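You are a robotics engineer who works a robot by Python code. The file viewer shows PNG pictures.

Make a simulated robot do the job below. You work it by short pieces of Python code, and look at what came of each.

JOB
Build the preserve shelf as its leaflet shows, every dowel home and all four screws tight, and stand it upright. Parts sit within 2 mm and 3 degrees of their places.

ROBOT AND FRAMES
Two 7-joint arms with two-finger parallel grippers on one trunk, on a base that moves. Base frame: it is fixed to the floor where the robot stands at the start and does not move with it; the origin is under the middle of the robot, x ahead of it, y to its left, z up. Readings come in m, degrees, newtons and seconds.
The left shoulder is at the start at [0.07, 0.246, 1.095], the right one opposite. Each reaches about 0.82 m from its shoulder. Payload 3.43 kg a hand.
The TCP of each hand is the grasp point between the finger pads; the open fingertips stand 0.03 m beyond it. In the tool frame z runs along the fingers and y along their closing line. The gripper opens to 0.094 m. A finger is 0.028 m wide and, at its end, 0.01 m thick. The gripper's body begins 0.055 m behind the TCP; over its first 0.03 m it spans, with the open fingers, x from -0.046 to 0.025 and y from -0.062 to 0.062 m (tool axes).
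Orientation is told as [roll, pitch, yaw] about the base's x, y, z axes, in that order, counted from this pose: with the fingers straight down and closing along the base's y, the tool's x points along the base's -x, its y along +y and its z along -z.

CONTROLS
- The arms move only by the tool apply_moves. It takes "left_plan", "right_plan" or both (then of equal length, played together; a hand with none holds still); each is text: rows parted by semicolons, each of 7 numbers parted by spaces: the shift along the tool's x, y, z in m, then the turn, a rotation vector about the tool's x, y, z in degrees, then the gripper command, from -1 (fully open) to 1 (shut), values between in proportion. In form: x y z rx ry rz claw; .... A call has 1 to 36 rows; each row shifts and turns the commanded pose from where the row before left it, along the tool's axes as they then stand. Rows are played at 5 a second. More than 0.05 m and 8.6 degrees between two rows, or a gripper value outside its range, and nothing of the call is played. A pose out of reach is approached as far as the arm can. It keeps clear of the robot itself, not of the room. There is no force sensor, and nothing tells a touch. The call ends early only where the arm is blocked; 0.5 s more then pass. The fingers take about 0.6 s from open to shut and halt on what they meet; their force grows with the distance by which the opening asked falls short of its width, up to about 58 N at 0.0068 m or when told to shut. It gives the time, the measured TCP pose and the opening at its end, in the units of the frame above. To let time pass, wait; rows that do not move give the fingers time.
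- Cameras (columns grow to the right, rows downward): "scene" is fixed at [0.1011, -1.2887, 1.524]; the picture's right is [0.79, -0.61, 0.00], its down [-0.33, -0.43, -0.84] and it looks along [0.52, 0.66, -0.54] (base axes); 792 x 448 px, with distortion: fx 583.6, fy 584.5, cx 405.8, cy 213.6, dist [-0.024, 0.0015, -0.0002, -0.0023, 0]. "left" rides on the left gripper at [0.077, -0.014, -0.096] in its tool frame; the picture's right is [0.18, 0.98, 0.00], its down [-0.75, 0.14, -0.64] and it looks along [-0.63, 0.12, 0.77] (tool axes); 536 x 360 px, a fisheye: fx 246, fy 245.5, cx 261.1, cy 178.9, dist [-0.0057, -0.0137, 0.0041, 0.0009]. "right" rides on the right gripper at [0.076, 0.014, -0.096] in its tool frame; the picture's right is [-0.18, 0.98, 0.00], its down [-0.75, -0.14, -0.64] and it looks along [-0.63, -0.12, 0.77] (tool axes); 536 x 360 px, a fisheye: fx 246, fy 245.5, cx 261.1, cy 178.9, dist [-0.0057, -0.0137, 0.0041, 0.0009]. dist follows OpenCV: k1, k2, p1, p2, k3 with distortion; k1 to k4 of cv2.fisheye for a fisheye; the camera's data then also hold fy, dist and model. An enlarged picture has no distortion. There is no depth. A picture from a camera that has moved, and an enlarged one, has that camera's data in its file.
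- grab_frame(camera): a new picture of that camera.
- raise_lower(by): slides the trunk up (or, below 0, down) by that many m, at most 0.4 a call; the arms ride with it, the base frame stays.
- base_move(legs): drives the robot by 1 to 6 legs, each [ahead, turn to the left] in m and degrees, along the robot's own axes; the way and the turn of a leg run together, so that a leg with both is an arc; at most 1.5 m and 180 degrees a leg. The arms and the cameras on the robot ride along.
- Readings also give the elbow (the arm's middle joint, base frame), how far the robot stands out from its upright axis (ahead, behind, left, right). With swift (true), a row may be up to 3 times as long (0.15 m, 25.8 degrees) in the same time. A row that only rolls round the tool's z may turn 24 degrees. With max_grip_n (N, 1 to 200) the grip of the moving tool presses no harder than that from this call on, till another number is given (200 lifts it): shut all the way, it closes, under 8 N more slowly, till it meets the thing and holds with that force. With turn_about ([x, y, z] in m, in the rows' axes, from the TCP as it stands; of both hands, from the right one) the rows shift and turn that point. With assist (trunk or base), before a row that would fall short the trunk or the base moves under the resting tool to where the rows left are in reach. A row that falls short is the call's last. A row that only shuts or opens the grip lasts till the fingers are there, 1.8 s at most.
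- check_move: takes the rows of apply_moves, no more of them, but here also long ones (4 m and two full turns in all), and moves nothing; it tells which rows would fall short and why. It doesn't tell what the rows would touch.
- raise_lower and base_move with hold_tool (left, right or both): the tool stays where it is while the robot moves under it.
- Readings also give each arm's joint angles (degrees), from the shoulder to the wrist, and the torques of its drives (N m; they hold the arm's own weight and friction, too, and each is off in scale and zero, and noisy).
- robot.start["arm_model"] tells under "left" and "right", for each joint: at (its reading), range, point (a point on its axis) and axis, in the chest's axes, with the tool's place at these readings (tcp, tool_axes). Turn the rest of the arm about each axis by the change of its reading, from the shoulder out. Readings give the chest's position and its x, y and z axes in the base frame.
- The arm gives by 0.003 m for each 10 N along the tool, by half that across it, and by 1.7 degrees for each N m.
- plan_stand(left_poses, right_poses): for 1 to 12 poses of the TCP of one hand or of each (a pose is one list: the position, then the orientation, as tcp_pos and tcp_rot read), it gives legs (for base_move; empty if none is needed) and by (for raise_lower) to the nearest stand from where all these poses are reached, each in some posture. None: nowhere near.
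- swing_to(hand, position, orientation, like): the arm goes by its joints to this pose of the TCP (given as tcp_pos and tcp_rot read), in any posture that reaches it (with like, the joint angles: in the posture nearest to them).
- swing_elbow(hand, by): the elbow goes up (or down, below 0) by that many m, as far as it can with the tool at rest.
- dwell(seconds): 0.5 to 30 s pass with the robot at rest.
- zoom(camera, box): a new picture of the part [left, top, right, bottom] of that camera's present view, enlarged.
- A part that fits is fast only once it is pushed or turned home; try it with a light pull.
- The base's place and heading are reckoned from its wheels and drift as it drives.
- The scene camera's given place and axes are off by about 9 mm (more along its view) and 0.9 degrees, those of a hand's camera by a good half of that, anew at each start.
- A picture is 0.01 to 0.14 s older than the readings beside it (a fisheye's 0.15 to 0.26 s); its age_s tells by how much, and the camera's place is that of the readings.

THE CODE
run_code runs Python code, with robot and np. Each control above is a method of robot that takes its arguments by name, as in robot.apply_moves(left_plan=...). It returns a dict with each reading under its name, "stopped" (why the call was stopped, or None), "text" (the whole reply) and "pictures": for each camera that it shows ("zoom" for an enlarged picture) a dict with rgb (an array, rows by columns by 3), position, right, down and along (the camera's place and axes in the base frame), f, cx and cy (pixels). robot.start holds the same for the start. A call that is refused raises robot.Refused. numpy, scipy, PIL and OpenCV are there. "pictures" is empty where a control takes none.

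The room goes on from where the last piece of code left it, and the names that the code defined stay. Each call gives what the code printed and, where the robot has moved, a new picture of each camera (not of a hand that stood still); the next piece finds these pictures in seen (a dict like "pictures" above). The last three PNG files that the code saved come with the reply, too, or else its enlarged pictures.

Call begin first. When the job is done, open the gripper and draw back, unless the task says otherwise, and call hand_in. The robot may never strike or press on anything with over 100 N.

Request:
begin()

```text
The code runs in /workdir/runs/start0.
clock: 0.0
left_tcp_pos: [0.5121, -0.0478, 1.0299]
left_tcp_rot: [0.0, -0.1, 0.0]
left_width: 0.094
left_joint angles: [135.4, -6.7, 47.5, 70.1, -2.4, -89.0, 75.2]
left_joint torques: [14.32, 6.2, 3.66, -6.16, -0.07, -0.02, -0.04]
left_elbow: [0.2852, 0.1887, 1.283]
right_tcp_pos: [0.1857, -0.5939, 1.0318]
right_tcp_rot: [0.0, 0.1, 0.1]
right_width: 0.0938
right_joint angles: [159.2, 2.7, -79.5, 114.8, 42.7, -71.4, -70.8]
right_joint torques: [5.67, -8.04, -2.9, -7.46, 0.0, -0.08, 0.11]
right_elbow: [0.1754, -0.2874, 1.3618]
trunk travel left (down, up): [-0.675, 0.165]
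robot x, y, heading: [-0.0034, 0.0007, -0.0]
stands out: [0.567, 0.272, 0.309, 0.657]
chest position: [0.0004, 0.0006, 1.0945]
chest axes: [[1.0, 0.0, -0.0001], [0.0, 1.0, 0.0002], [0.0001, -0.0002, 1.0]]
at 0 s; pictures: scene, right, left
```

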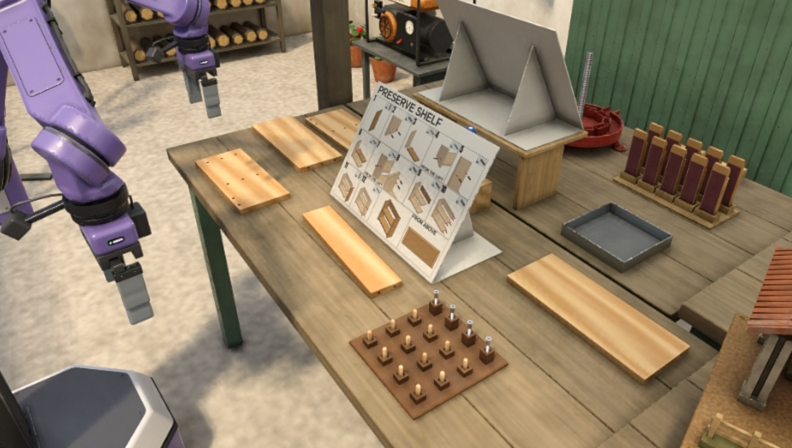

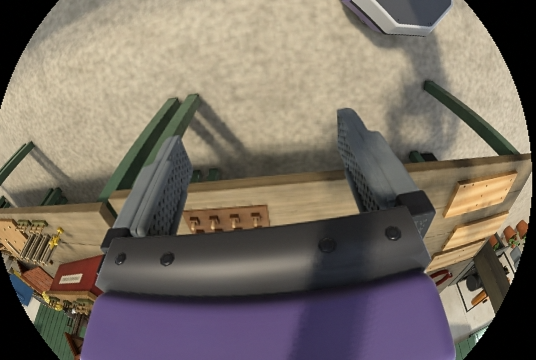

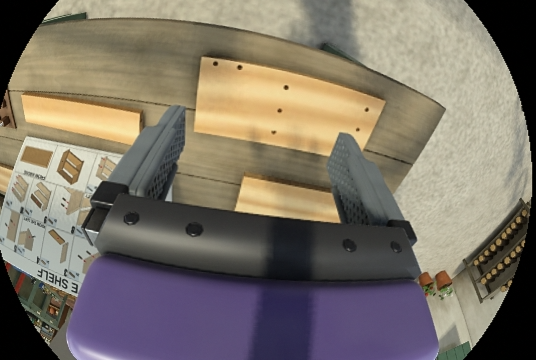

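```python
import os, time
print(os.getcwd())
print(robot.start.keys())
print(robot.start['arm_model'])
from PIL import Image
r = robot.zoom(camera='scene', box=[320,75,510,290])
print(r.keys())
p=r['pictures']['zoom']
print({k:(v if k!='rgb' else v.shape) for k,v in p.items()})
```

```text
/workdir/runs/start0
dict_keys(['stopped', 'text', 'clock', 'left_tcp_pos', 'left_tcp_rot', 'left_width', 'left_joint angles', 'left_joint torques', 'left_elbow', 'right_tcp_pos', 'right_tcp_rot', 'right_width', 'right_joint angles', 'right_joint torques', 'right_elbow', 'trunk travel left (down, up)', 'robot x, y, heading', 'stands out', 'chest position', 'chest axes', 'pictures', 'arm_model'])
{'left': {'at': [135.36, -6.72, 47.47, 70.05, -2.42, -88.98, 75.16], 'range': [[-66.0, 170.0], [-23.0, 147.0], [-147.0, 147.0], [2.0, 144.0], [-164.0, 164.0], [-164.0, 164.0], [-172.0, 172.0]], 'point': [[0.0699, 0.1773, 0.0], [0.0699, 0.2465, 0.0], [0.1305, 0.2363, 0.0614], [0.2844, 0.1909, 0.1888], [0.3673, 0.1172, 0.1858], [0.5114, -0.0484, 0.126], [0.5114, -0.0484, 0.071]], 'axis': [[0.0, -1.0, 0.0002], [-0.7117, 0.0001, 0.7025], [-0.6977, 0.1169, -0.7068], [0.58, 0.6712, -0.4615], [-0.6333, 0.728, 0.2628], [-0.8373, -0.2217, 0.4998], [-0.0006, 0.0005, 1.0]], 'slides': [False, False, False, False, False, False, False], 'tcp': [0.5115, -0.0485, -0.064], 'tool_axes': [[-1.0, -0.0003, -0.0006], [-0.0003, 1.0, -0.0005], [0.0006, -0.0005, -1.0]]}, 'right': {'at': [159.24, 2.72, -79.49, 114.76, 42.73, -71.38, -70.8], 'range': [[-66.0, 170.0], [-23.0, 147.0], [-147.0, 147.0], [2.0, 144.0], [-164.0, 164.0], [-164.0, 164.0], [-172.0, 172.0]], 'point': [[0.0699, -0.1769, 0.0001], [0.0699, -0.2461, 0.0001], [0.1006, -0.2502, 0.0813], [0.1769, -0.2889, 0.2674], [0.1874, -0.3957, 0.2388], [0.1855, -0.594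, 0.1275], [0.1855, -0.5941, 0.0725]], 'axis': [[0.0, -1.0, 0.0002], [0.9351, -0.0001, -0.3543], [0.3539, -0.0473, 0.9341], [0.9225, 0.182, -0.3403], [-0.0084, -0.8721, -0.4893], [-0.8177, -0.2851, -0.5001], [0.0001, -0.0003, -1.0]], 'slides': [False, False, False, False, False, False, False], 'tcp': [0.1856, -0.5941, -0.0625], 'tool_axes': [[-1.0, -0.0001, -0.0001], [-0.0001, 1.0, -0.0003], [0.0001, -0.0003, -1.0]]}}
dict_keys(['stopped', 'text', '2.08 times; it has an f, cx and cy of its own', 'pictures'])
{'position': array([ 0.1011, -1.2887,  1.524 ]), 'right': array([ 0.7888, -0.6146,  0.    ]), 'down': array([-0.3329, -0.4273, -0.8406]), 'along': array([ 0.5166,  0.6631, -0.5417]), 'f': 1212.1, 'cx': 376.4, 'cy': 288.2, 'age_s': 0.091, 'rgb': (447, 792, 3)}
at 0 s; pictures: 002_zoom.png
```

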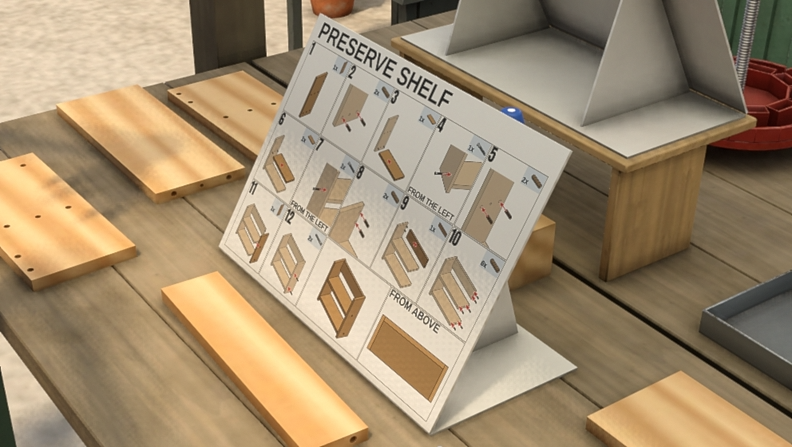

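```python
import cv2
def save(p,name):
    Image.fromarray(np.asarray(p['rgb']).astype(np.uint8)).save(name)
Z=[]
for i,b in enumerate([[350,95,440,165],[405,115,500,190],[325,140,415,220],[380,165,480,240],[360,200,460,285]]):
    r = robot.zoom(camera='scene', box=b)
    Z.append(r['pictures']['zoom'])
    print(r['text'])
for i in range(3): save(Z[i],f'z{i}.png')
```

```text
6.38 times; it has an f, cx and cy of its own
5.96 times; it has an f, cx and cy of its own
5.60 times; it has an f, cx and cy of its own
5.96 times; it has an f, cx and cy of its own
5.27 times; it has an f, cx and cy of its own
at 0 s; pictures: z0.png, z1.png, z2.png
```

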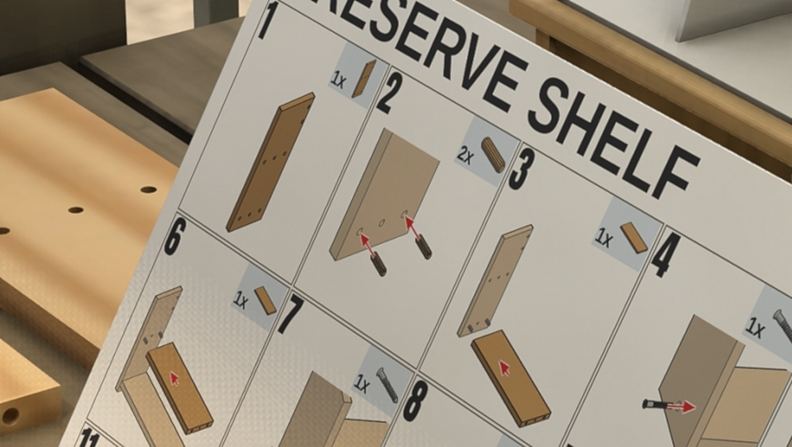

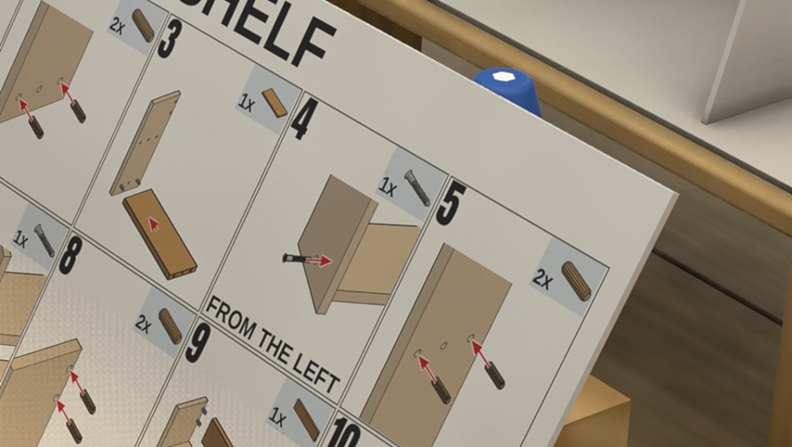

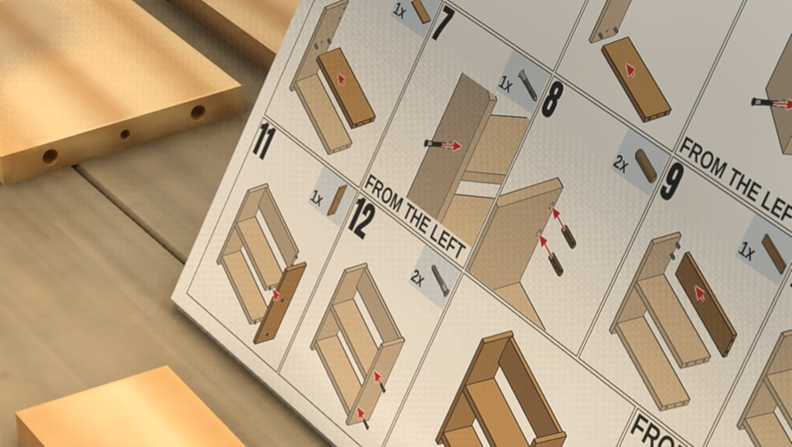

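```python
def K_of(p): return np.array([[p['f'],0,p['cx']],[0,p['f'],p['cy']],[0,0,1.]])
def R_of(p): return np.stack([p['right'],p['down'],p['along']],1)
c0=np.array([[321,13],[569,150],[430,432],[219,246]],float)
K0=K_of(p)
n=(np.linalg.inv(K0)@np.c_[c0,np.ones(4)].T).T[:,:2]
W,H=1800,1300
Hn=cv2.getPerspectiveTransform(np.float32([[0,0],[W,0],[W,H],[0,H]]),np.float32(n*1000))
Hn=np.diag([.001,.001,1])@Hn
boxes=[[x,y,x+125,y+70] for x,y in [(340,80),(400,110),(330,130),(400,160),(320,170),(380,200),(360,230)]]
ZZ=[robot.zoom(camera='scene',box=b)['pictures']['zoom'] for b in boxes]+Z
acc=np.zeros((H,W,3));wt=np.zeros((H,W))
for z in ZZ:
    M=K_of(z)@R_of(z).T@R_of(p)@Hn
    im=cv2.warpPerspective(z['rgb'].astype(np.float32),M,(W,H),flags=cv2.WARP_INVERSE_MAP|cv2.INTER_CUBIC)
    m=np.zeros(z['rgb'].shape[:2],np.float32);m[3:-3,3:-3]=1
    m=cv2.warpPerspective(m,M,(W,H),flags=cv2.WARP_INVERSE_MAP|cv2.INTER_NEAREST)
    acc+=im*m[...,None];wt+=m
out=np.clip(acc/np.maximum(wt,1e-6)[...,None]*1.25,0,255).astype(np.uint8)
Image.fromarray(out).save('leaf.png')
```

```text
at 0 s; pictures: leaf.png
```

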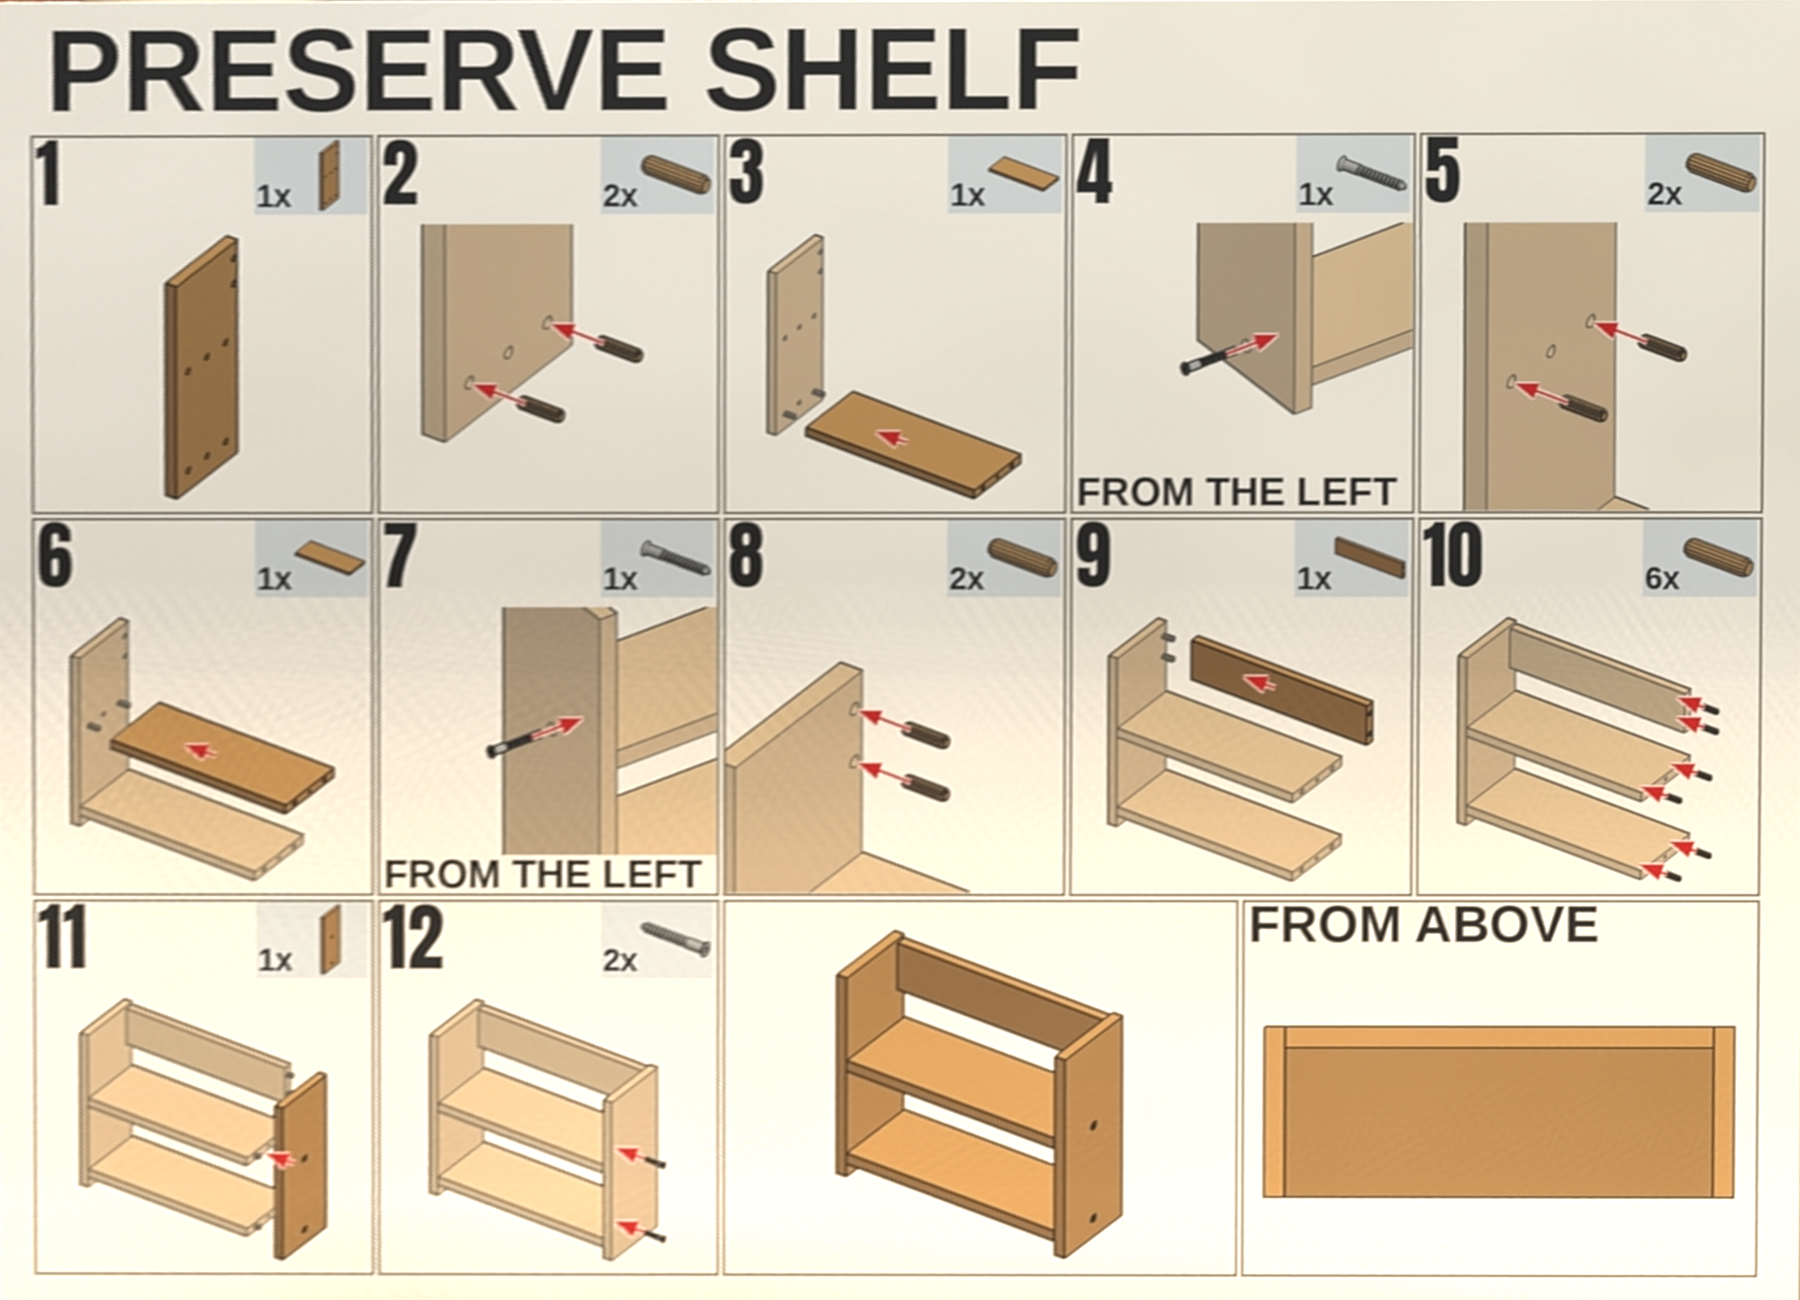

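```python
def zs(box,name,cam='scene'):
    r=robot.zoom(camera=cam,box=box); z=r['pictures']['zoom']; save(z,name); return z
za=zs([340,280,520,425],'a.png')
zb=zs([185,100,375,220],'b.png')
zc=zs([490,190,720,390],'c.png')
```

```text
at 0 s; pictures: a.png, b.png, c.png
```

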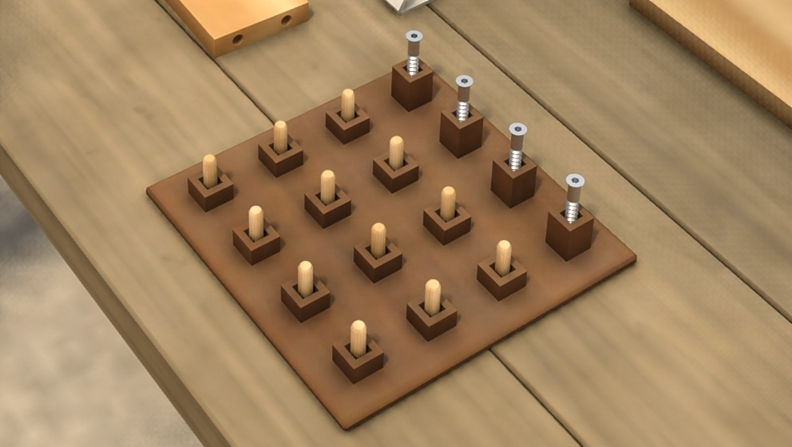

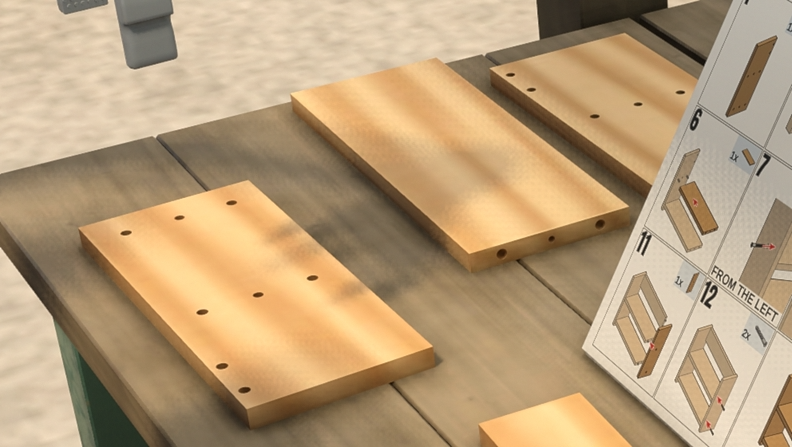

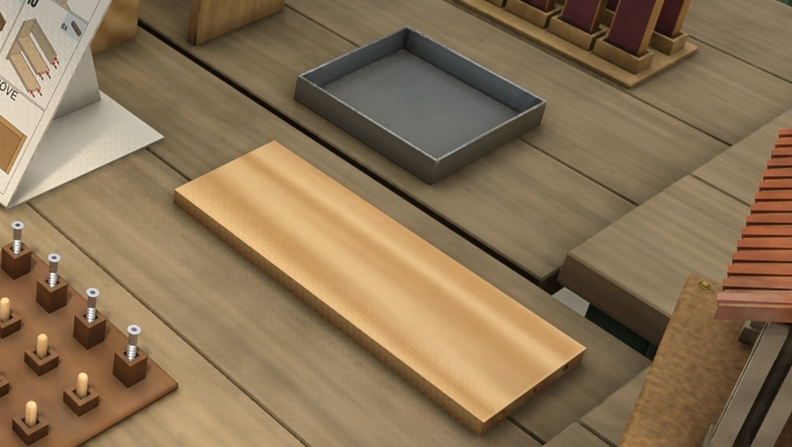

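```python
for k,v in robot.start['pictures'].items():
    print(k,{a:(b if a!='rgb' else b.shape) for a,b in v.items()})
lib='''
import numpy as np, cv2
from PIL import Image
from scipy.spatial.transform import Rotation as Rot
from scipy.optimize import least_squares
np.set_printoptions(precision=4,suppress=True,linewidth=160)
def R_of(p): 
    R=np.stack([p['right'],p['down'],p['along']],1).astype(float)
    u,s,vt=np.linalg.svd(R); return u@vt
def Kf(p): return np.array([[p['f'],0,p['cx']],[0,p.get('fy',p['f']),p['cy']],[0,0,1.]])
def isfish(p): return 'fish' in str(p.get('model',''))
def camray(p,uv):
    uv=np.atleast_2d(np.array(uv,float))
    K=Kf(p)
    n=(uv-K[:2,2])/np.array([K[0,0],K[1,1]])
    if isfish(p):
        k=p['dist']; td=np.linalg.norm(n,axis=1); t=td.copy()
        for _ in range(20):
            t=td/(1+k[0]*t**2+k[1]*t**4+k[2]*t**6+k[3]*t**8)
        d=np.c_[n/np.maximum(td,1e-12)[:,None]*np.sin(t)[:,None],np.cos(t)]
    else:
        if p.get('dist') is not None:
            n=cv2.undistortPoints(uv.reshape(-1,1,2),K,np.array(p['dist'],float)).reshape(-1,2)
        d=np.c_[n,np.ones(len(n))]; d/=np.linalg.norm(d,axis=1)[:,None]
    return d
def ray(p,uv): return camray(p,uv)@R_of(p).T
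def camproj(p,c):
    K=Kf(p)
    if isfish(p):
        k=p['dist']; r=np.linalg.norm(c[:,:2],axis=1); t=np.arctan2(r,c[:,2])
        td=t*(1+k[0]*t**2+k[1]*t**4+k[2]*t**6+k[3]*t**8)
        n=c[:,:2]/np.maximum(r,1e-12)[:,None]*td[:,None]
    else:
        n=c[:,:2]/c[:,2:3]
        if p.get('dist') is not None:
            k1,k2,p1,p2,k3=p['dist']; r2=(n**2).sum(1); x,y=n.T
            f=1+k1*r2+k2*r2**2+k3*r2**3
            n=np.c_[x*f+2*p1*x*y+p2*(r2+2*x*x),y*f+p1*(r2+2*y*y)+2*p2*x*y]
    return n*np.array([K[0,0],K[1,1]])+K[:2,2]
def proj(p,X):
    X=np.atleast_2d(np.array(X,float))
    return camproj(p,(X-np.array(p['position']))@R_of(p))
def onz(p,uv,z):
    d=ray(p,uv); o=np.array(p['position'])
    return o+d*((z-o[2])/d[:,2])[:,None]
def onplane(p,uv,P,n):
    d=ray(p,uv); o=np.array(p['position'])
    return o+d*(((np.array(P)-o)@n)/(d@n))[:,None]
def tri(obs):
    A=np.zeros((3,3));b=np.zeros(3);L=[]
    for p,uv in obs:
        d=ray(p,uv)[0];o=np.array(p['position']);M=np.eye(3)-np.outer(d,d);A+=M;b+=M@o;L.append((M,o))
    X=np.linalg.solve(A,b)
    return X,[float(np.linalg.norm(M@(X-o))) for M,o in L]
def save(p,name):
    a=p['rgb'] if isinstance(p,dict) else p
    Image.fromarray(np.asarray(a).astype(np.uint8)).save(name)
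'''
open('lib1.py','w').write(lib); exec(lib)
S0=robot.start['pictures']['scene'];L0=robot.start['pictures']['left']
for a,b in [((125,233),(367,110)),((179,217),(364,120)),((202,312),(286,87)),((258,294),(280,110)),((312,278),(274,132)),((244,390),(215,63)),((222,366),(239,67))]:
    print(tri([(zb,a),(L0,b)]))
```

```text
scene {'position': array([ 0.1011, -1.2887,  1.524 ]), 'right': array([ 0.7888, -0.6146,  0.    ]), 'down': array([-0.3329, -0.4273, -0.8406]), 'along': array([ 0.5166,  0.6631, -0.5417]), 'f': 583.6, 'cx': 405.8, 'cy': 213.6, 'fy': 584.5, 'dist': array([-0.024 ,  0.0015, -0.0002, -0.0023,  0.    ]), 'model': 'radial', 'age_s': 0.091, 'rgb': (448, 792, 3)}
right {'position': array([ 0.1089, -0.5803,  1.1286]), 'right': array([ 1.853e-01,  9.827e-01, -7.000e-04]), 'down': array([ 0.7531, -0.1416,  0.6425]), 'along': array([ 0.6312, -0.1195, -0.7663]), 'f': 246.0, 'cx': 261.1, 'cy': 178.9, 'fy': 245.5, 'dist': array([-0.0057, -0.0137,  0.0041,  0.0009]), 'model': 'fisheye', 'age_s': 0.251, 'rgb': (360, 536, 3)}
left {'position': array([ 0.4342, -0.0641,  1.1279]), 'right': array([-1.868e-01,  9.824e-01,  4.000e-04]), 'down': array([0.7525, 0.1429, 0.6429]), 'along': array([ 0.6315,  0.1204, -0.766 ]), 'f': 246.0, 'cx': 261.1, 'cy': 178.9, 'fy': 245.5, 'dist': array([-0.0057, -0.0137,  0.0041,  0.0009]), 'model': 'fisheye', 'age_s': 0.191, 'rgb': (360, 536, 3)}
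(array([0.5353, 0.1211, 0.799 ]), [0.004606883073195988, 0.004606883073196007])
(array([0.5655, 0.1242, 0.7958]), [0.006497305631329895, 0.006497305631329956])
(array([ 0.5344, -0.0082,  0.7925]), [0.003176821261422587, 0.0031768212614225466])
(array([ 0.5731, -0.0087,  0.7927]), [0.0016352077251146338, 0.0016352077251146023])
(array([ 0.6124, -0.0094,  0.7919]), [0.0012226402555838354, 0.001222640255583691])
(array([ 0.5172, -0.1116,  0.788 ]), [0.0034064010320668525, 0.00340640103206699])
(array([ 0.5177, -0.0776,  0.7895]), [0.0035637414093254915, 0.0035637414093253553])
at 0 s; pictures: none, as the robot has not moved
```

```python
def ortho(p,x0,x1,y0,y1,z,s,grid=0.05):
    # image: up = +x, left = +y
    xs=np.arange(x1,x0,-s); ys=np.arange(y1,y0,-s)
    Y,X=np.meshgrid(ys,xs)
    P=np.c_[X.ravel(),Y.ravel(),np.full(X.size,z)]
    uv=proj(p,P).reshape(X.shape+(2,)).astype(np.float32)
    im=cv2.remap(np.ascontiguousarray(p['rgb']),uv[...,0],uv[...,1],cv2.INTER_CUBIC)
    if grid:
        for x in np.arange(np.ceil(x0/grid)*grid,x1,grid):
            r=int(round((x1-x)/s)); cv2.line(im,(0,r),(10,r),(0,255,255),1); cv2.putText(im,'%.2f'%x,(12,r+4),0,0.4,(0,255,255),1)
            for y in np.arange(np.ceil(y0/grid)*grid,y1,grid):
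                c=int(round((y1-y)/s)); cv2.circle(im,(c,r),1,(0,255,255),-1)
        for y in np.arange(np.ceil(y0/grid)*grid,y1,grid):
            c=int(round((y1-y)/s)); cv2.line(im,(c,0),(c,10),(0,255,255),1); cv2.putText(im,'%.2f'%y,(c-18,22),0,0.4,(0,255,255),1)
    return im
save(ortho(S0,0.35,1.4,-1.2,0.45,0.78,0.001),'map.png')
```

```text
at 0 s; pictures: map.png
```

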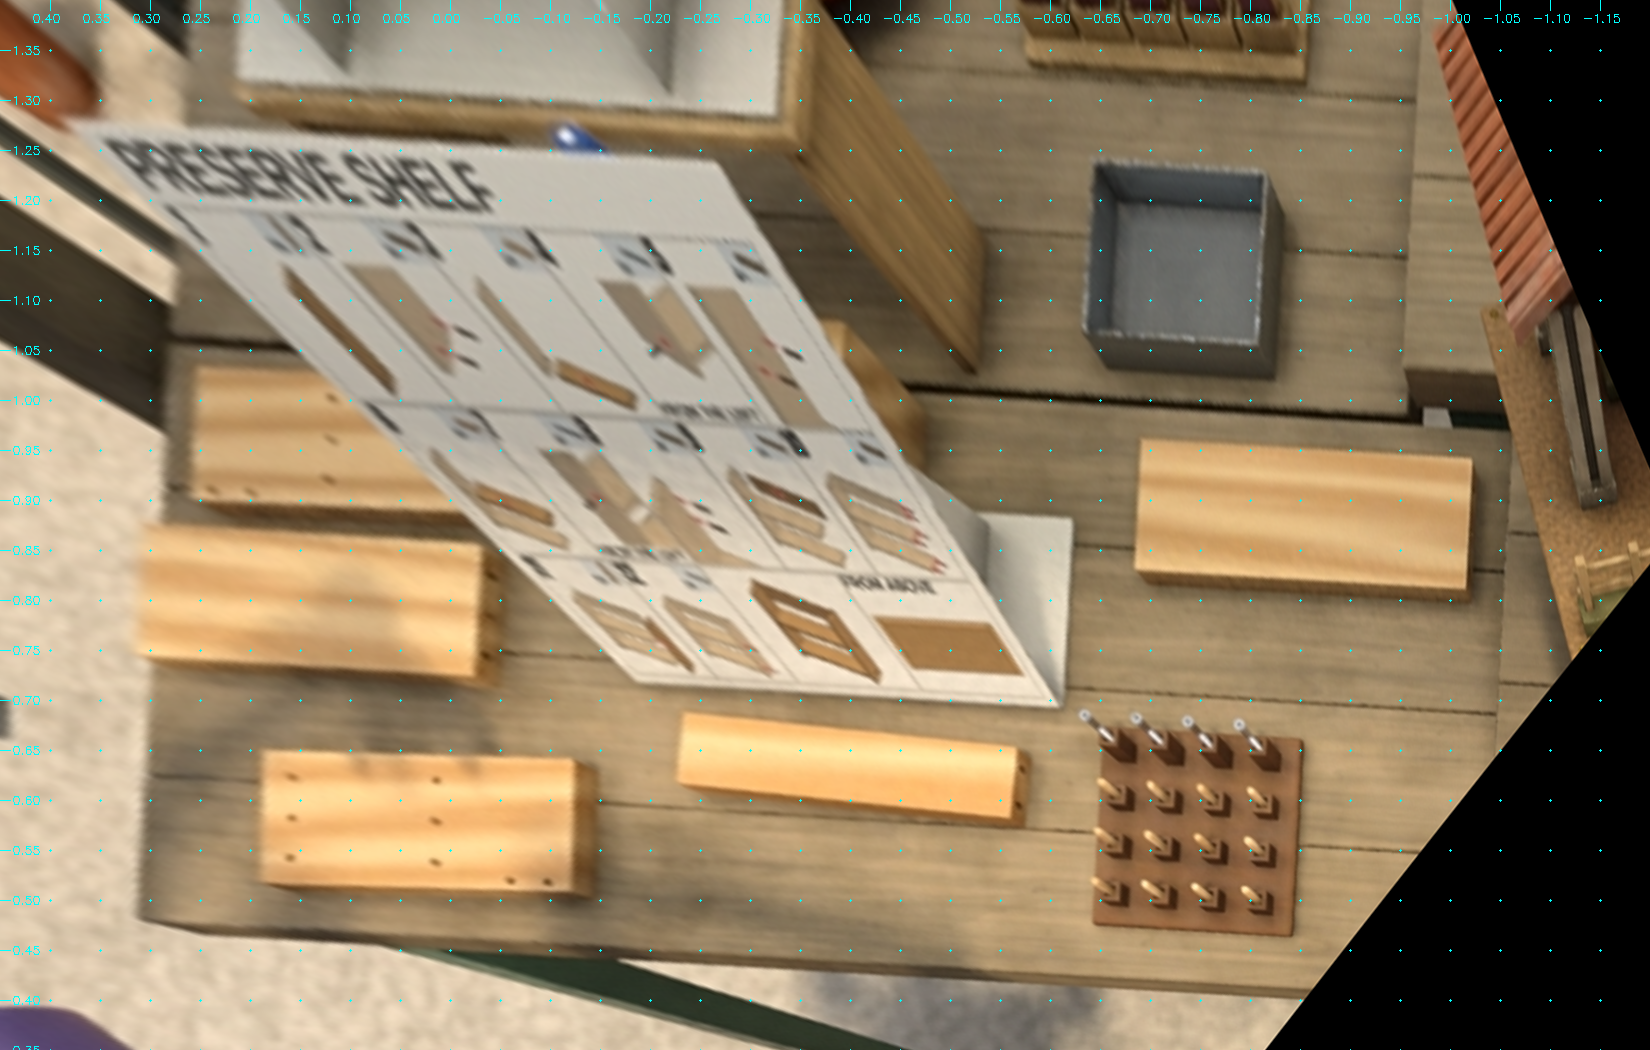

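```python
lib2='''
R0=np.diag([-1.,1,-1])
def rpy2R(r): return Rot.from_euler('xyz',r,degrees=True).as_matrix()@R0
def R2rpy(R): return Rot.from_matrix(R@R0.T).as_euler('xyz',degrees=True)
def rx(a): return Rot.from_euler('x',a,degrees=True).as_matrix()
def ry(a): return Rot.from_euler('y',a,degrees=True).as_matrix()
def rz(a): return Rot.from_euler('z',a,degrees=True).as_matrix()
def rv(v): return Rot.from_rotvec(v,degrees=True).as_matrix()
def rvec(R): return Rot.from_matrix(R).as_rotvec(degrees=True)
def unit(v): v=np.array(v,float); return v/np.linalg.norm(v)
def Rzx(z,x):
    z=unit(z); x=np.array(x,float); x=unit(x-z*(x@z)); return np.stack([x,np.cross(z,x),z],1)
AM=robot.start['arm_model']
def _rot(a,t):
    K=np.array([[0,-a[2],a[1]],[a[2],0,-a[0]],[-a[1],a[0],0]]); return np.eye(3)+np.sin(t)*K+(1-np.cos(t))*K@K
_AM={h:(np.array(AM[h]['at']),np.array(AM[h]['point']),np.array([unit(a) for a in AM[h]['axis']]),np.array(AM[h]['tcp']),np.array(AM[h]['tool_axes']).T,np.array(AM[h]['range'])) for h in AM}
def fk(h,q,full=False):
    at,P,A,t,Rt,_=_AM[h]; R=np.eye(3);p=np.zeros(3);pts=[];axs=[]
    for i in range(7):
        pts.append(R@P[i]+p);axs.append(R@A[i])
        Ri=_rot(A[i],np.radians(q[i]-at[i])); p=p+R@(P[i]-Ri@P[i]); R=R@Ri
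    if full: return R@t+p,R@Rt,np.array(pts),np.array(axs)
    return R@t+p,R@Rt
def ik(h,p,R,q0,it=60,mar=3):
    lim=_AM[h][5];q=np.array(q0,float)
    for _ in range(it):
        pp,RR,pts,axs=fk(h,q,True)
        e=np.r_[p-pp,0.3*Rot.from_matrix(R@RR.T).as_rotvec()]
        if np.linalg.norm(e)<2e-4: return q
        J=np.r_[np.cross(axs,pp-pts).T,0.3*axs.T]
        act=np.ones(7)
        for k in range(3):
            Ja=J*act
            dq=np.degrees(Ja.T@np.linalg.solve(Ja@Ja.T+4e-4*np.eye(6),e))
            bad=((q>=lim[:,1]-mar-1e-6)&(dq>0))|((q<=lim[:,0]+mar+1e-6)&(dq<0))
            if not bad.any(): break
            act[bad]=0
        m=np.abs(dq).max()
        if m>25: dq*=25/m
        q=np.clip(q+dq,lim[:,0]+mar,lim[:,1]-mar)
    return None
class St: pass
if 'ST' not in globals():
    ST=St(); ST.r=robot.start; ST.grip={'left':-1.,'right':-1.}; ST.log=[]
def upd(r):
    if 'left_tcp_pos' in r: ST.r=r
    if r.get('stopped'): print('STOPPED:',r['stopped'])
    return r
def pose(h,r=None):
    r=r or ST.r
    return np.array(r[h+'_tcp_pos'],float),rpy2R(r[h+'_tcp_rot'])
def joints(h): return np.array(ST.r[h+'_joint angles'],float)
def chest(): return np.array(ST.r['chest position'],float),np.array(ST.r['chest axes'],float).T
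def show(hs=('left','right')):
    r=ST.r
    for h in hs: print(h,r[h+'_tcp_pos'],r[h+'_tcp_rot'],'w',r[h+'_width'],'q',r[h+'_joint angles'],'el',r[h+'_elbow'])
    print('base',r['robot x, y, heading'],'chest',r['chest position'],'t',r['clock'])
def mkrows(p0,Ra,wps,g0,step=0.03,ang=7):
    rows=[];p=p0.copy();R=Ra.copy();g=g0
    for w in wps:
        p1=p.copy() if w[0] is None else np.array(w[0],float); R1=R.copy() if w[1] is None else w[1]
        if len(w)>2 and w[2] is not None: g=w[2]
        st=w[3] if len(w)>3 else step
        v=rvec(R.T@R1); a=np.linalg.norm(v); d=np.linalg.norm(p1-p)
        n=int(max(1,np.ceil(d/st-1e-9),np.ceil(a/ang-1e-9)))
        dp=(p1-p)/n; dR=rv(v/n)
        for i in range(n):
            rows.append(np.r_[R.T@dp,v/n,g]); R=R@dR
        p=p1;R=R1
    return rows,g
def fmt(rows): return '; '.join(' '.join('%.6f'%x for x in r) for r in rows)
def play(h,rows,**kw):
    r=None
    n=int(np.ceil(len(rows)/36)); k=int(np.ceil(len(rows)/n))
    for i in range(0,len(rows),k):
        r=upd(robot.apply_moves(**{h+'_plan':fmt(rows[i:i+k])},**kw))
        ST.grip[h]=rows[i:i+k][-1][6]
        if r.get('stopped'): break
    return r
def path(h,wps,step=0.03,ang=7,**kw):
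    p,R=pose(h); rows,g=mkrows(p,R,wps,ST.grip[h],step,ang)
    return play(h,rows,**kw)
def go(h,p=None,R=None,g=None,step=0.03,ang=7,**kw):
    return path(h,[(p,R,g)],step,ang,**kw)
def rel(h,d,g=None,step=0.03,**kw):
    return go(h,pose(h)[0]+np.array(d,float),None,g,step,**kw)
def grip(h,g,**kw): return play(h,[np.r_[0,0,0,0,0,0,g]],**kw)
def w2g(w): return float(np.clip(1-2*w/0.094,-1,1))
def chk(h,wps,step=0.03,ang=7):
    p,R=pose(h); rows,g=mkrows(p,R,wps,ST.grip[h],1.0,60)
    r=robot.check_move(**{h+'_plan':fmt(rows)}); print(r['text']); return r
def snap(c): return robot.grab_frame(camera=c)['pictures'][c]
def zs(box,name=None,cam='scene'):
    z=robot.zoom(camera=cam,box=[float(b) for b in box])['pictures']['zoom']
    if name: save(z,name)
    return z
'''
open('lib2.py','w').write(lib2); exec(lib2)
for h in ['left','right']:
    p_,R_=fk(h,joints(h)); print(p_+chest()[0],R2rpy(R_))
chk('left',[([0.55,0.05,1.15],rpy2R([0,-10,-30]))])
print(robot.plan_stand(right_poses=[[0.93,-0.40,0.92,0,0,0]])['text'])
r=go('left',[0.55,0.05,1.15],rpy2R([0,-10,-30]))
print(r['text']); show()
```

```text
[ 0.5116 -0.0479  1.0307] [-0.0307 -0.0183  0.0222]
[ 0.1857 -0.5933  1.0319] [0.0141 0.0739 0.0145]
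every row is in reach
legs: [[0.0, -11.3], [0.3824, 0.0], [0.0, 11.3]]
by: 0.0
clock: 1.9
left_tcp_pos: [0.5477, 0.0486, 1.1494]
left_tcp_rot: [-0.1, -10.3, -30.2]
left_width: 0.094
left_joint angles: [141.1, 11.7, 53.9, 71.4, -9.7, -97.0, 42.7]
left_joint torques: [15.0, 2.77, 4.67, -5.53, -0.18, 0.18, 0.02]
left_elbow: [0.2652, 0.2802, 1.3076]
right_tcp_pos: [0.1859, -0.5942, 1.0316]
right_tcp_rot: [0.0, 0.1, 0.1]
right_width: 0.0938
right_joint angles: [159.3, 2.7, -79.5, 114.6, 42.7, -71.6, -70.7]
right_joint torques: [5.64, -8.76, -2.86, -7.28, -0.03, -0.03, 0.1]
right_elbow: [0.1785, -0.2893, 1.3619]
left joints allow a turn about the tool's z of: [270.0, -160.0]
trunk travel left (down, up): [-0.675, 0.165]
robot x, y, heading: [-0.0034, 0.0007, -0.0]
stands out: [0.594, 0.272, 0.361, 0.657]
chest position: [-0.0003, -0.0007, 1.0941]
chest axes: [[1.0, 0.0, -0.0002], [0.0, 1.0, 0.0003], [0.0002, -0.0003, 1.0]]
left [0.5477, 0.0486, 1.1494] [-0.1, -10.3, -30.2] w 0.094 q [141.1, 11.7, 53.9, 71.4, -9.7, -97.0, 42.7] el [0.2652, 0.2802, 1.3076]
right [0.1859, -0.5942, 1.0316] [0.0, 0.1, 0.1] w 0.0938 q [159.3, 2.7, -79.5, 114.6, 42.7, -71.6, -70.7] el [0.1785, -0.2893, 1.3619]
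base [-0.0034, 0.0007, -0.0] chest [-0.0003, -0.0007, 1.0941] t 1.9
at 2 s; pictures: scene, left
```

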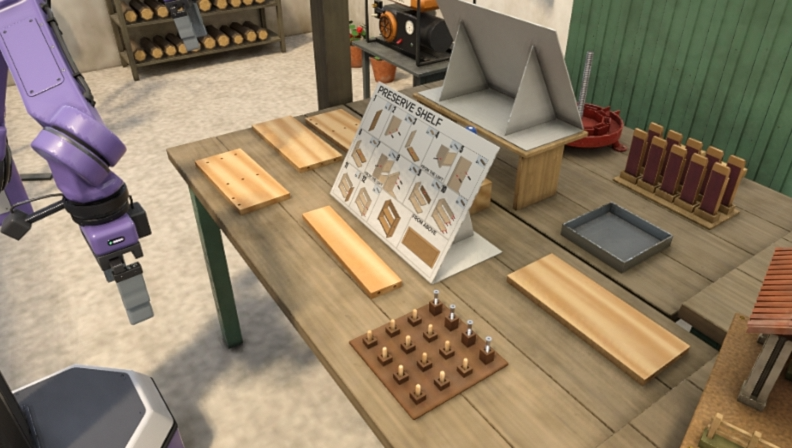

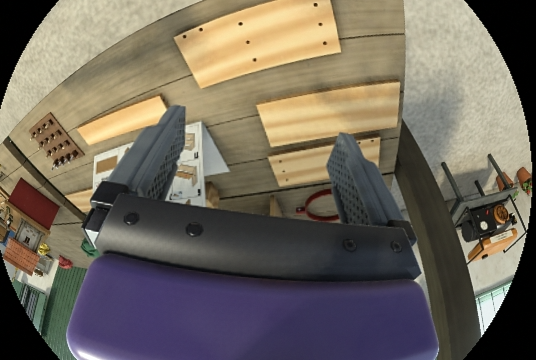

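```python
OBS=[('left',robot.start['pictures']['left'],robot.start),('left',seen['left'],ST.r)]
chk('left',[([0.76,0.03,1.13],rpy2R([0,-35,-65]))])
r=go('left',[0.76,0.03,1.13],rpy2R([0,-35,-65])); show(['left'])
pl=r['pictures'].get('left') or snap('left')
print(r['pictures'].keys())
OBS.append(('left',pl,ST.r))
uv=proj(pl,[0.93,-0.40,0.87])[0];print(uv)
zd=zs([uv[0]-70,uv[1]-50,uv[0]+70,uv[1]+50],'a.png','left')
```

```text
left hand would fall short: row 1 (row 1: the arm is stretched; short by 0.072 m and 14.0 degrees; no clear posture reaches the last pose from here; it does with the base 0.1 m ahead and 0.0 to the left and the trunk moved by 0.15; with assist the robot looks for a place from which the rows are in reach)
left [0.6897, 0.0382, 1.1367] [-2.2, -26.6, -52.3] w 0.094 q [112.3, -8.6, 63.8, 8.2, -7.5, -105.2, -0.6] el [0.3379, 0.1742, 1.1906]
base [-0.0034, 0.0007, -0.0] chest [-0.0001, -0.0007, 1.0946] t 4.0
dict_keys([])
[218.8245 155.4142]
at 4 s; pictures: scene, left, a.png
```

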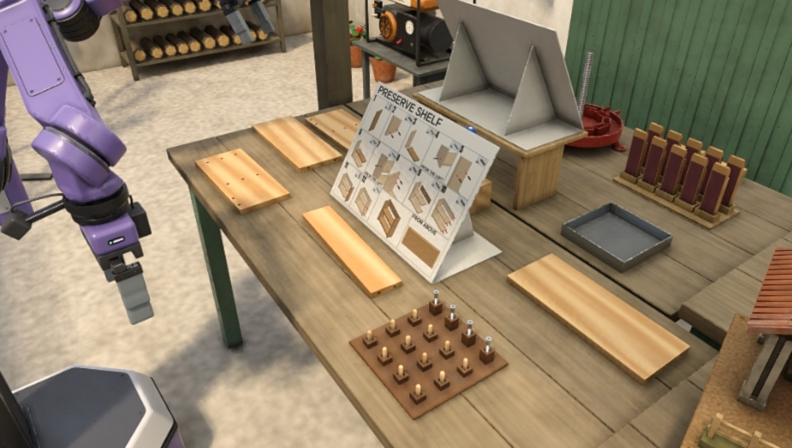

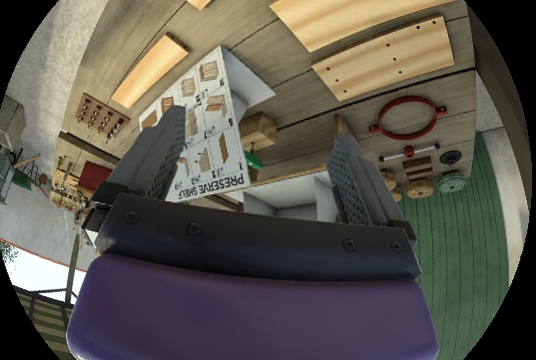

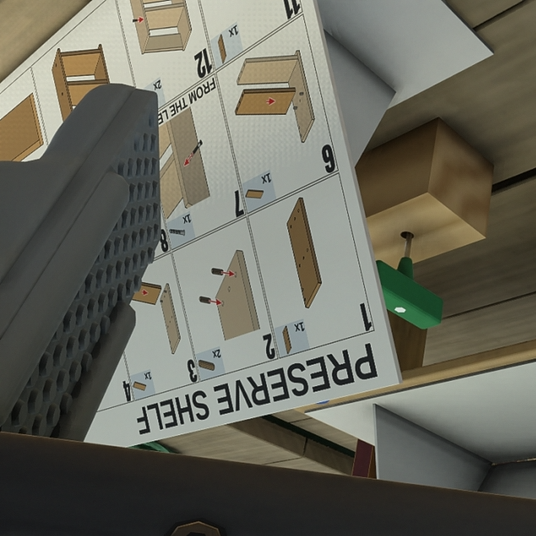

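```python
lib3='''
def chk(h,wps,quiet=False):
    p,R=pose(h); rows,g=mkrows(p,R,wps,ST.grip[h],0.1,20)
    if len(rows)>36: rows,g=mkrows(p,R,wps,ST.grip[h],1.0,60)
    r=robot.check_move(**{h+'_plan':fmt(rows)}); ok='every row is in reach' in r['text']
    if not ok or not quiet: print(r['text'])
    return ok
def sp(h,wps,step=0.03,ang=7,**kw):
    if not chk(h,wps,True): raise RuntimeError('not in reach')
    return path(h,wps,step,ang,**kw)
def sg(h,p=None,R=None,g=None,step=0.03,ang=7,**kw): return sp(h,[(p,R,g)],step,ang,**kw)
def zat(X,half,name=None,cam='scene',ref=None):
    ref=ref or snap(cam); uv=proj(ref,X)[0]; H,W=ref['rgb'].shape[:2]
    b=[max(0,uv[0]-half),max(0,uv[1]-half),min(W,uv[0]+half),min(H,uv[1]+half)]
    return zs(b,name,cam)
'''
open('lib3.py','w').write(lib3); exec(lib3)
sg('left',[0.55,0.15,1.12],rpy2R([0,0,0]))
sg('right',[0.2,-0.58,1.03],rpy2R([0,-15,110]))
show()
```

```text
left [0.5517, 0.149, 1.1212] [0.2, -0.2, 0.2] w 0.094 q [144.9, 15.1, 38.3, 73.8, -0.1, -102.6, 62.4] el [0.2516, 0.3051, 1.3121]
right [0.1999, -0.5801, 1.0292] [0.0, -14.7, 110.0] w 0.0938 q [161.8, 10.3, -73.6, 106.3, 39.7, -88.2, -165.0] el [0.1656, -0.3248, 1.3581]
base [-0.0034, 0.0007, -0.0] chest [-0.0006, -0.0004, 1.0944] t 10.2
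at 10 s; pictures: scene, right, left
```

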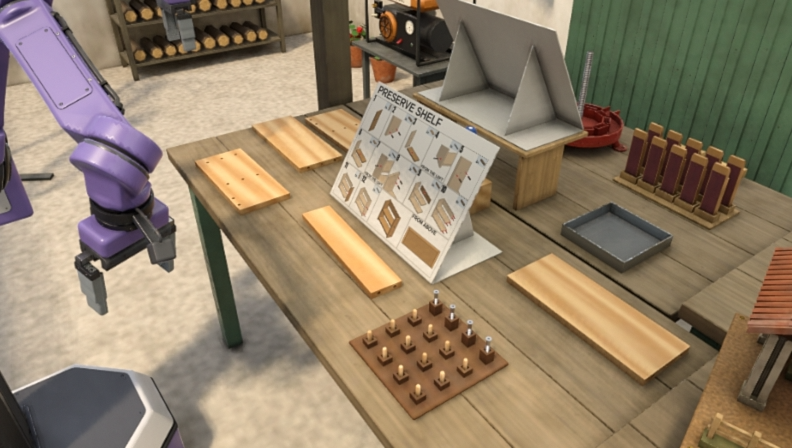

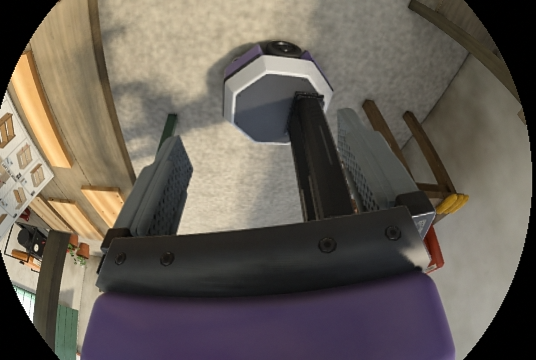

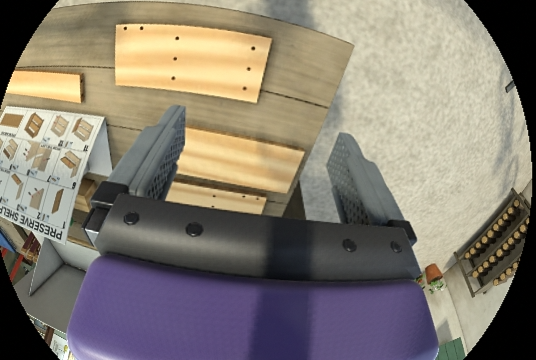

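```python
OBS.append(('left',seen['left'],ST.r)); OBS.append(('right',seen['right'],ST.r)); OBS.append(('right',robot.start['pictures']['right'],robot.start))
for h,pp,r in OBS:
    p_,R_=pose(h,r)
    cp=np.array(r['chest position']);cR=np.array(r['chest axes']).T
    pf,Rf=fk(h,r[h+'_joint angles']); pf=cp+cR@pf
    print(h,R_.T@(pp['position']-p_),rvec(R_.T@R_of(pp)),(pf-p_)*1000)
z=zs([100,10,290,110],'a.png','left')
print({k:v for k,v in z.items() if k!='rgb'})
z=zs([160,25,200,65],'b.png','left')
print({k:v for k,v in z.items() if k!='rgb'})
z=zs([200,20,360,160],'c.png','right')
print(robot.grab_frame(camera='left').keys())
```

```text
left [ 0.0777 -0.0163 -0.0981] [-33.2707 -27.4852  75.8033] [-0.51   -0.1315  0.7472]
left [ 0.0742 -0.0139 -0.0961] [-33.1911 -27.5101  75.9262] [ 1.0085 -0.5304 -0.6549]
left [ 0.076  -0.0142 -0.0961] [-33.1807 -27.691   75.8866] [ 0.1208 -0.5023  0.5721]
left [ 0.0773 -0.0147 -0.095 ] [-33.3346 -27.4922  76.0673] [-1.6173  0.2297 -1.1136]
right [ 0.075   0.014  -0.0964] [-28.9382 -34.8668  96.0471] [-1.0611 -0.1977  0.7887]
right [ 0.0769  0.0137 -0.0967] [-29.0114 -35.0878  96.1676] [ 0.0156  0.6492 -0.0815]
{'position': array([0.4741, 0.1337, 1.2159]), 'right': array([-0.1862,  0.9824,  0.0056]), 'down': array([0.7515, 0.1387, 0.645 ]), 'along': array([ 0.633 ,  0.1243, -0.7641]), 'f': 473.6, 'cx': 468.6, 'cy': 582.8, 'age_s': 0.174}
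{'position': array([0.4741, 0.1337, 1.2159]), 'right': array([-0.1862,  0.9824,  0.0056]), 'down': array([0.7515, 0.1387, 0.645 ]), 'along': array([ 0.633 ,  0.1243, -0.7641]), 'f': 1964.2, 'cx': 1044.4, 'cy': 1544.7, 'age_s': 0.174}
dict_keys(['stopped', 'text', 'taken', 'pictures'])
at 10 s; pictures: a.png, b.png, c.png
```

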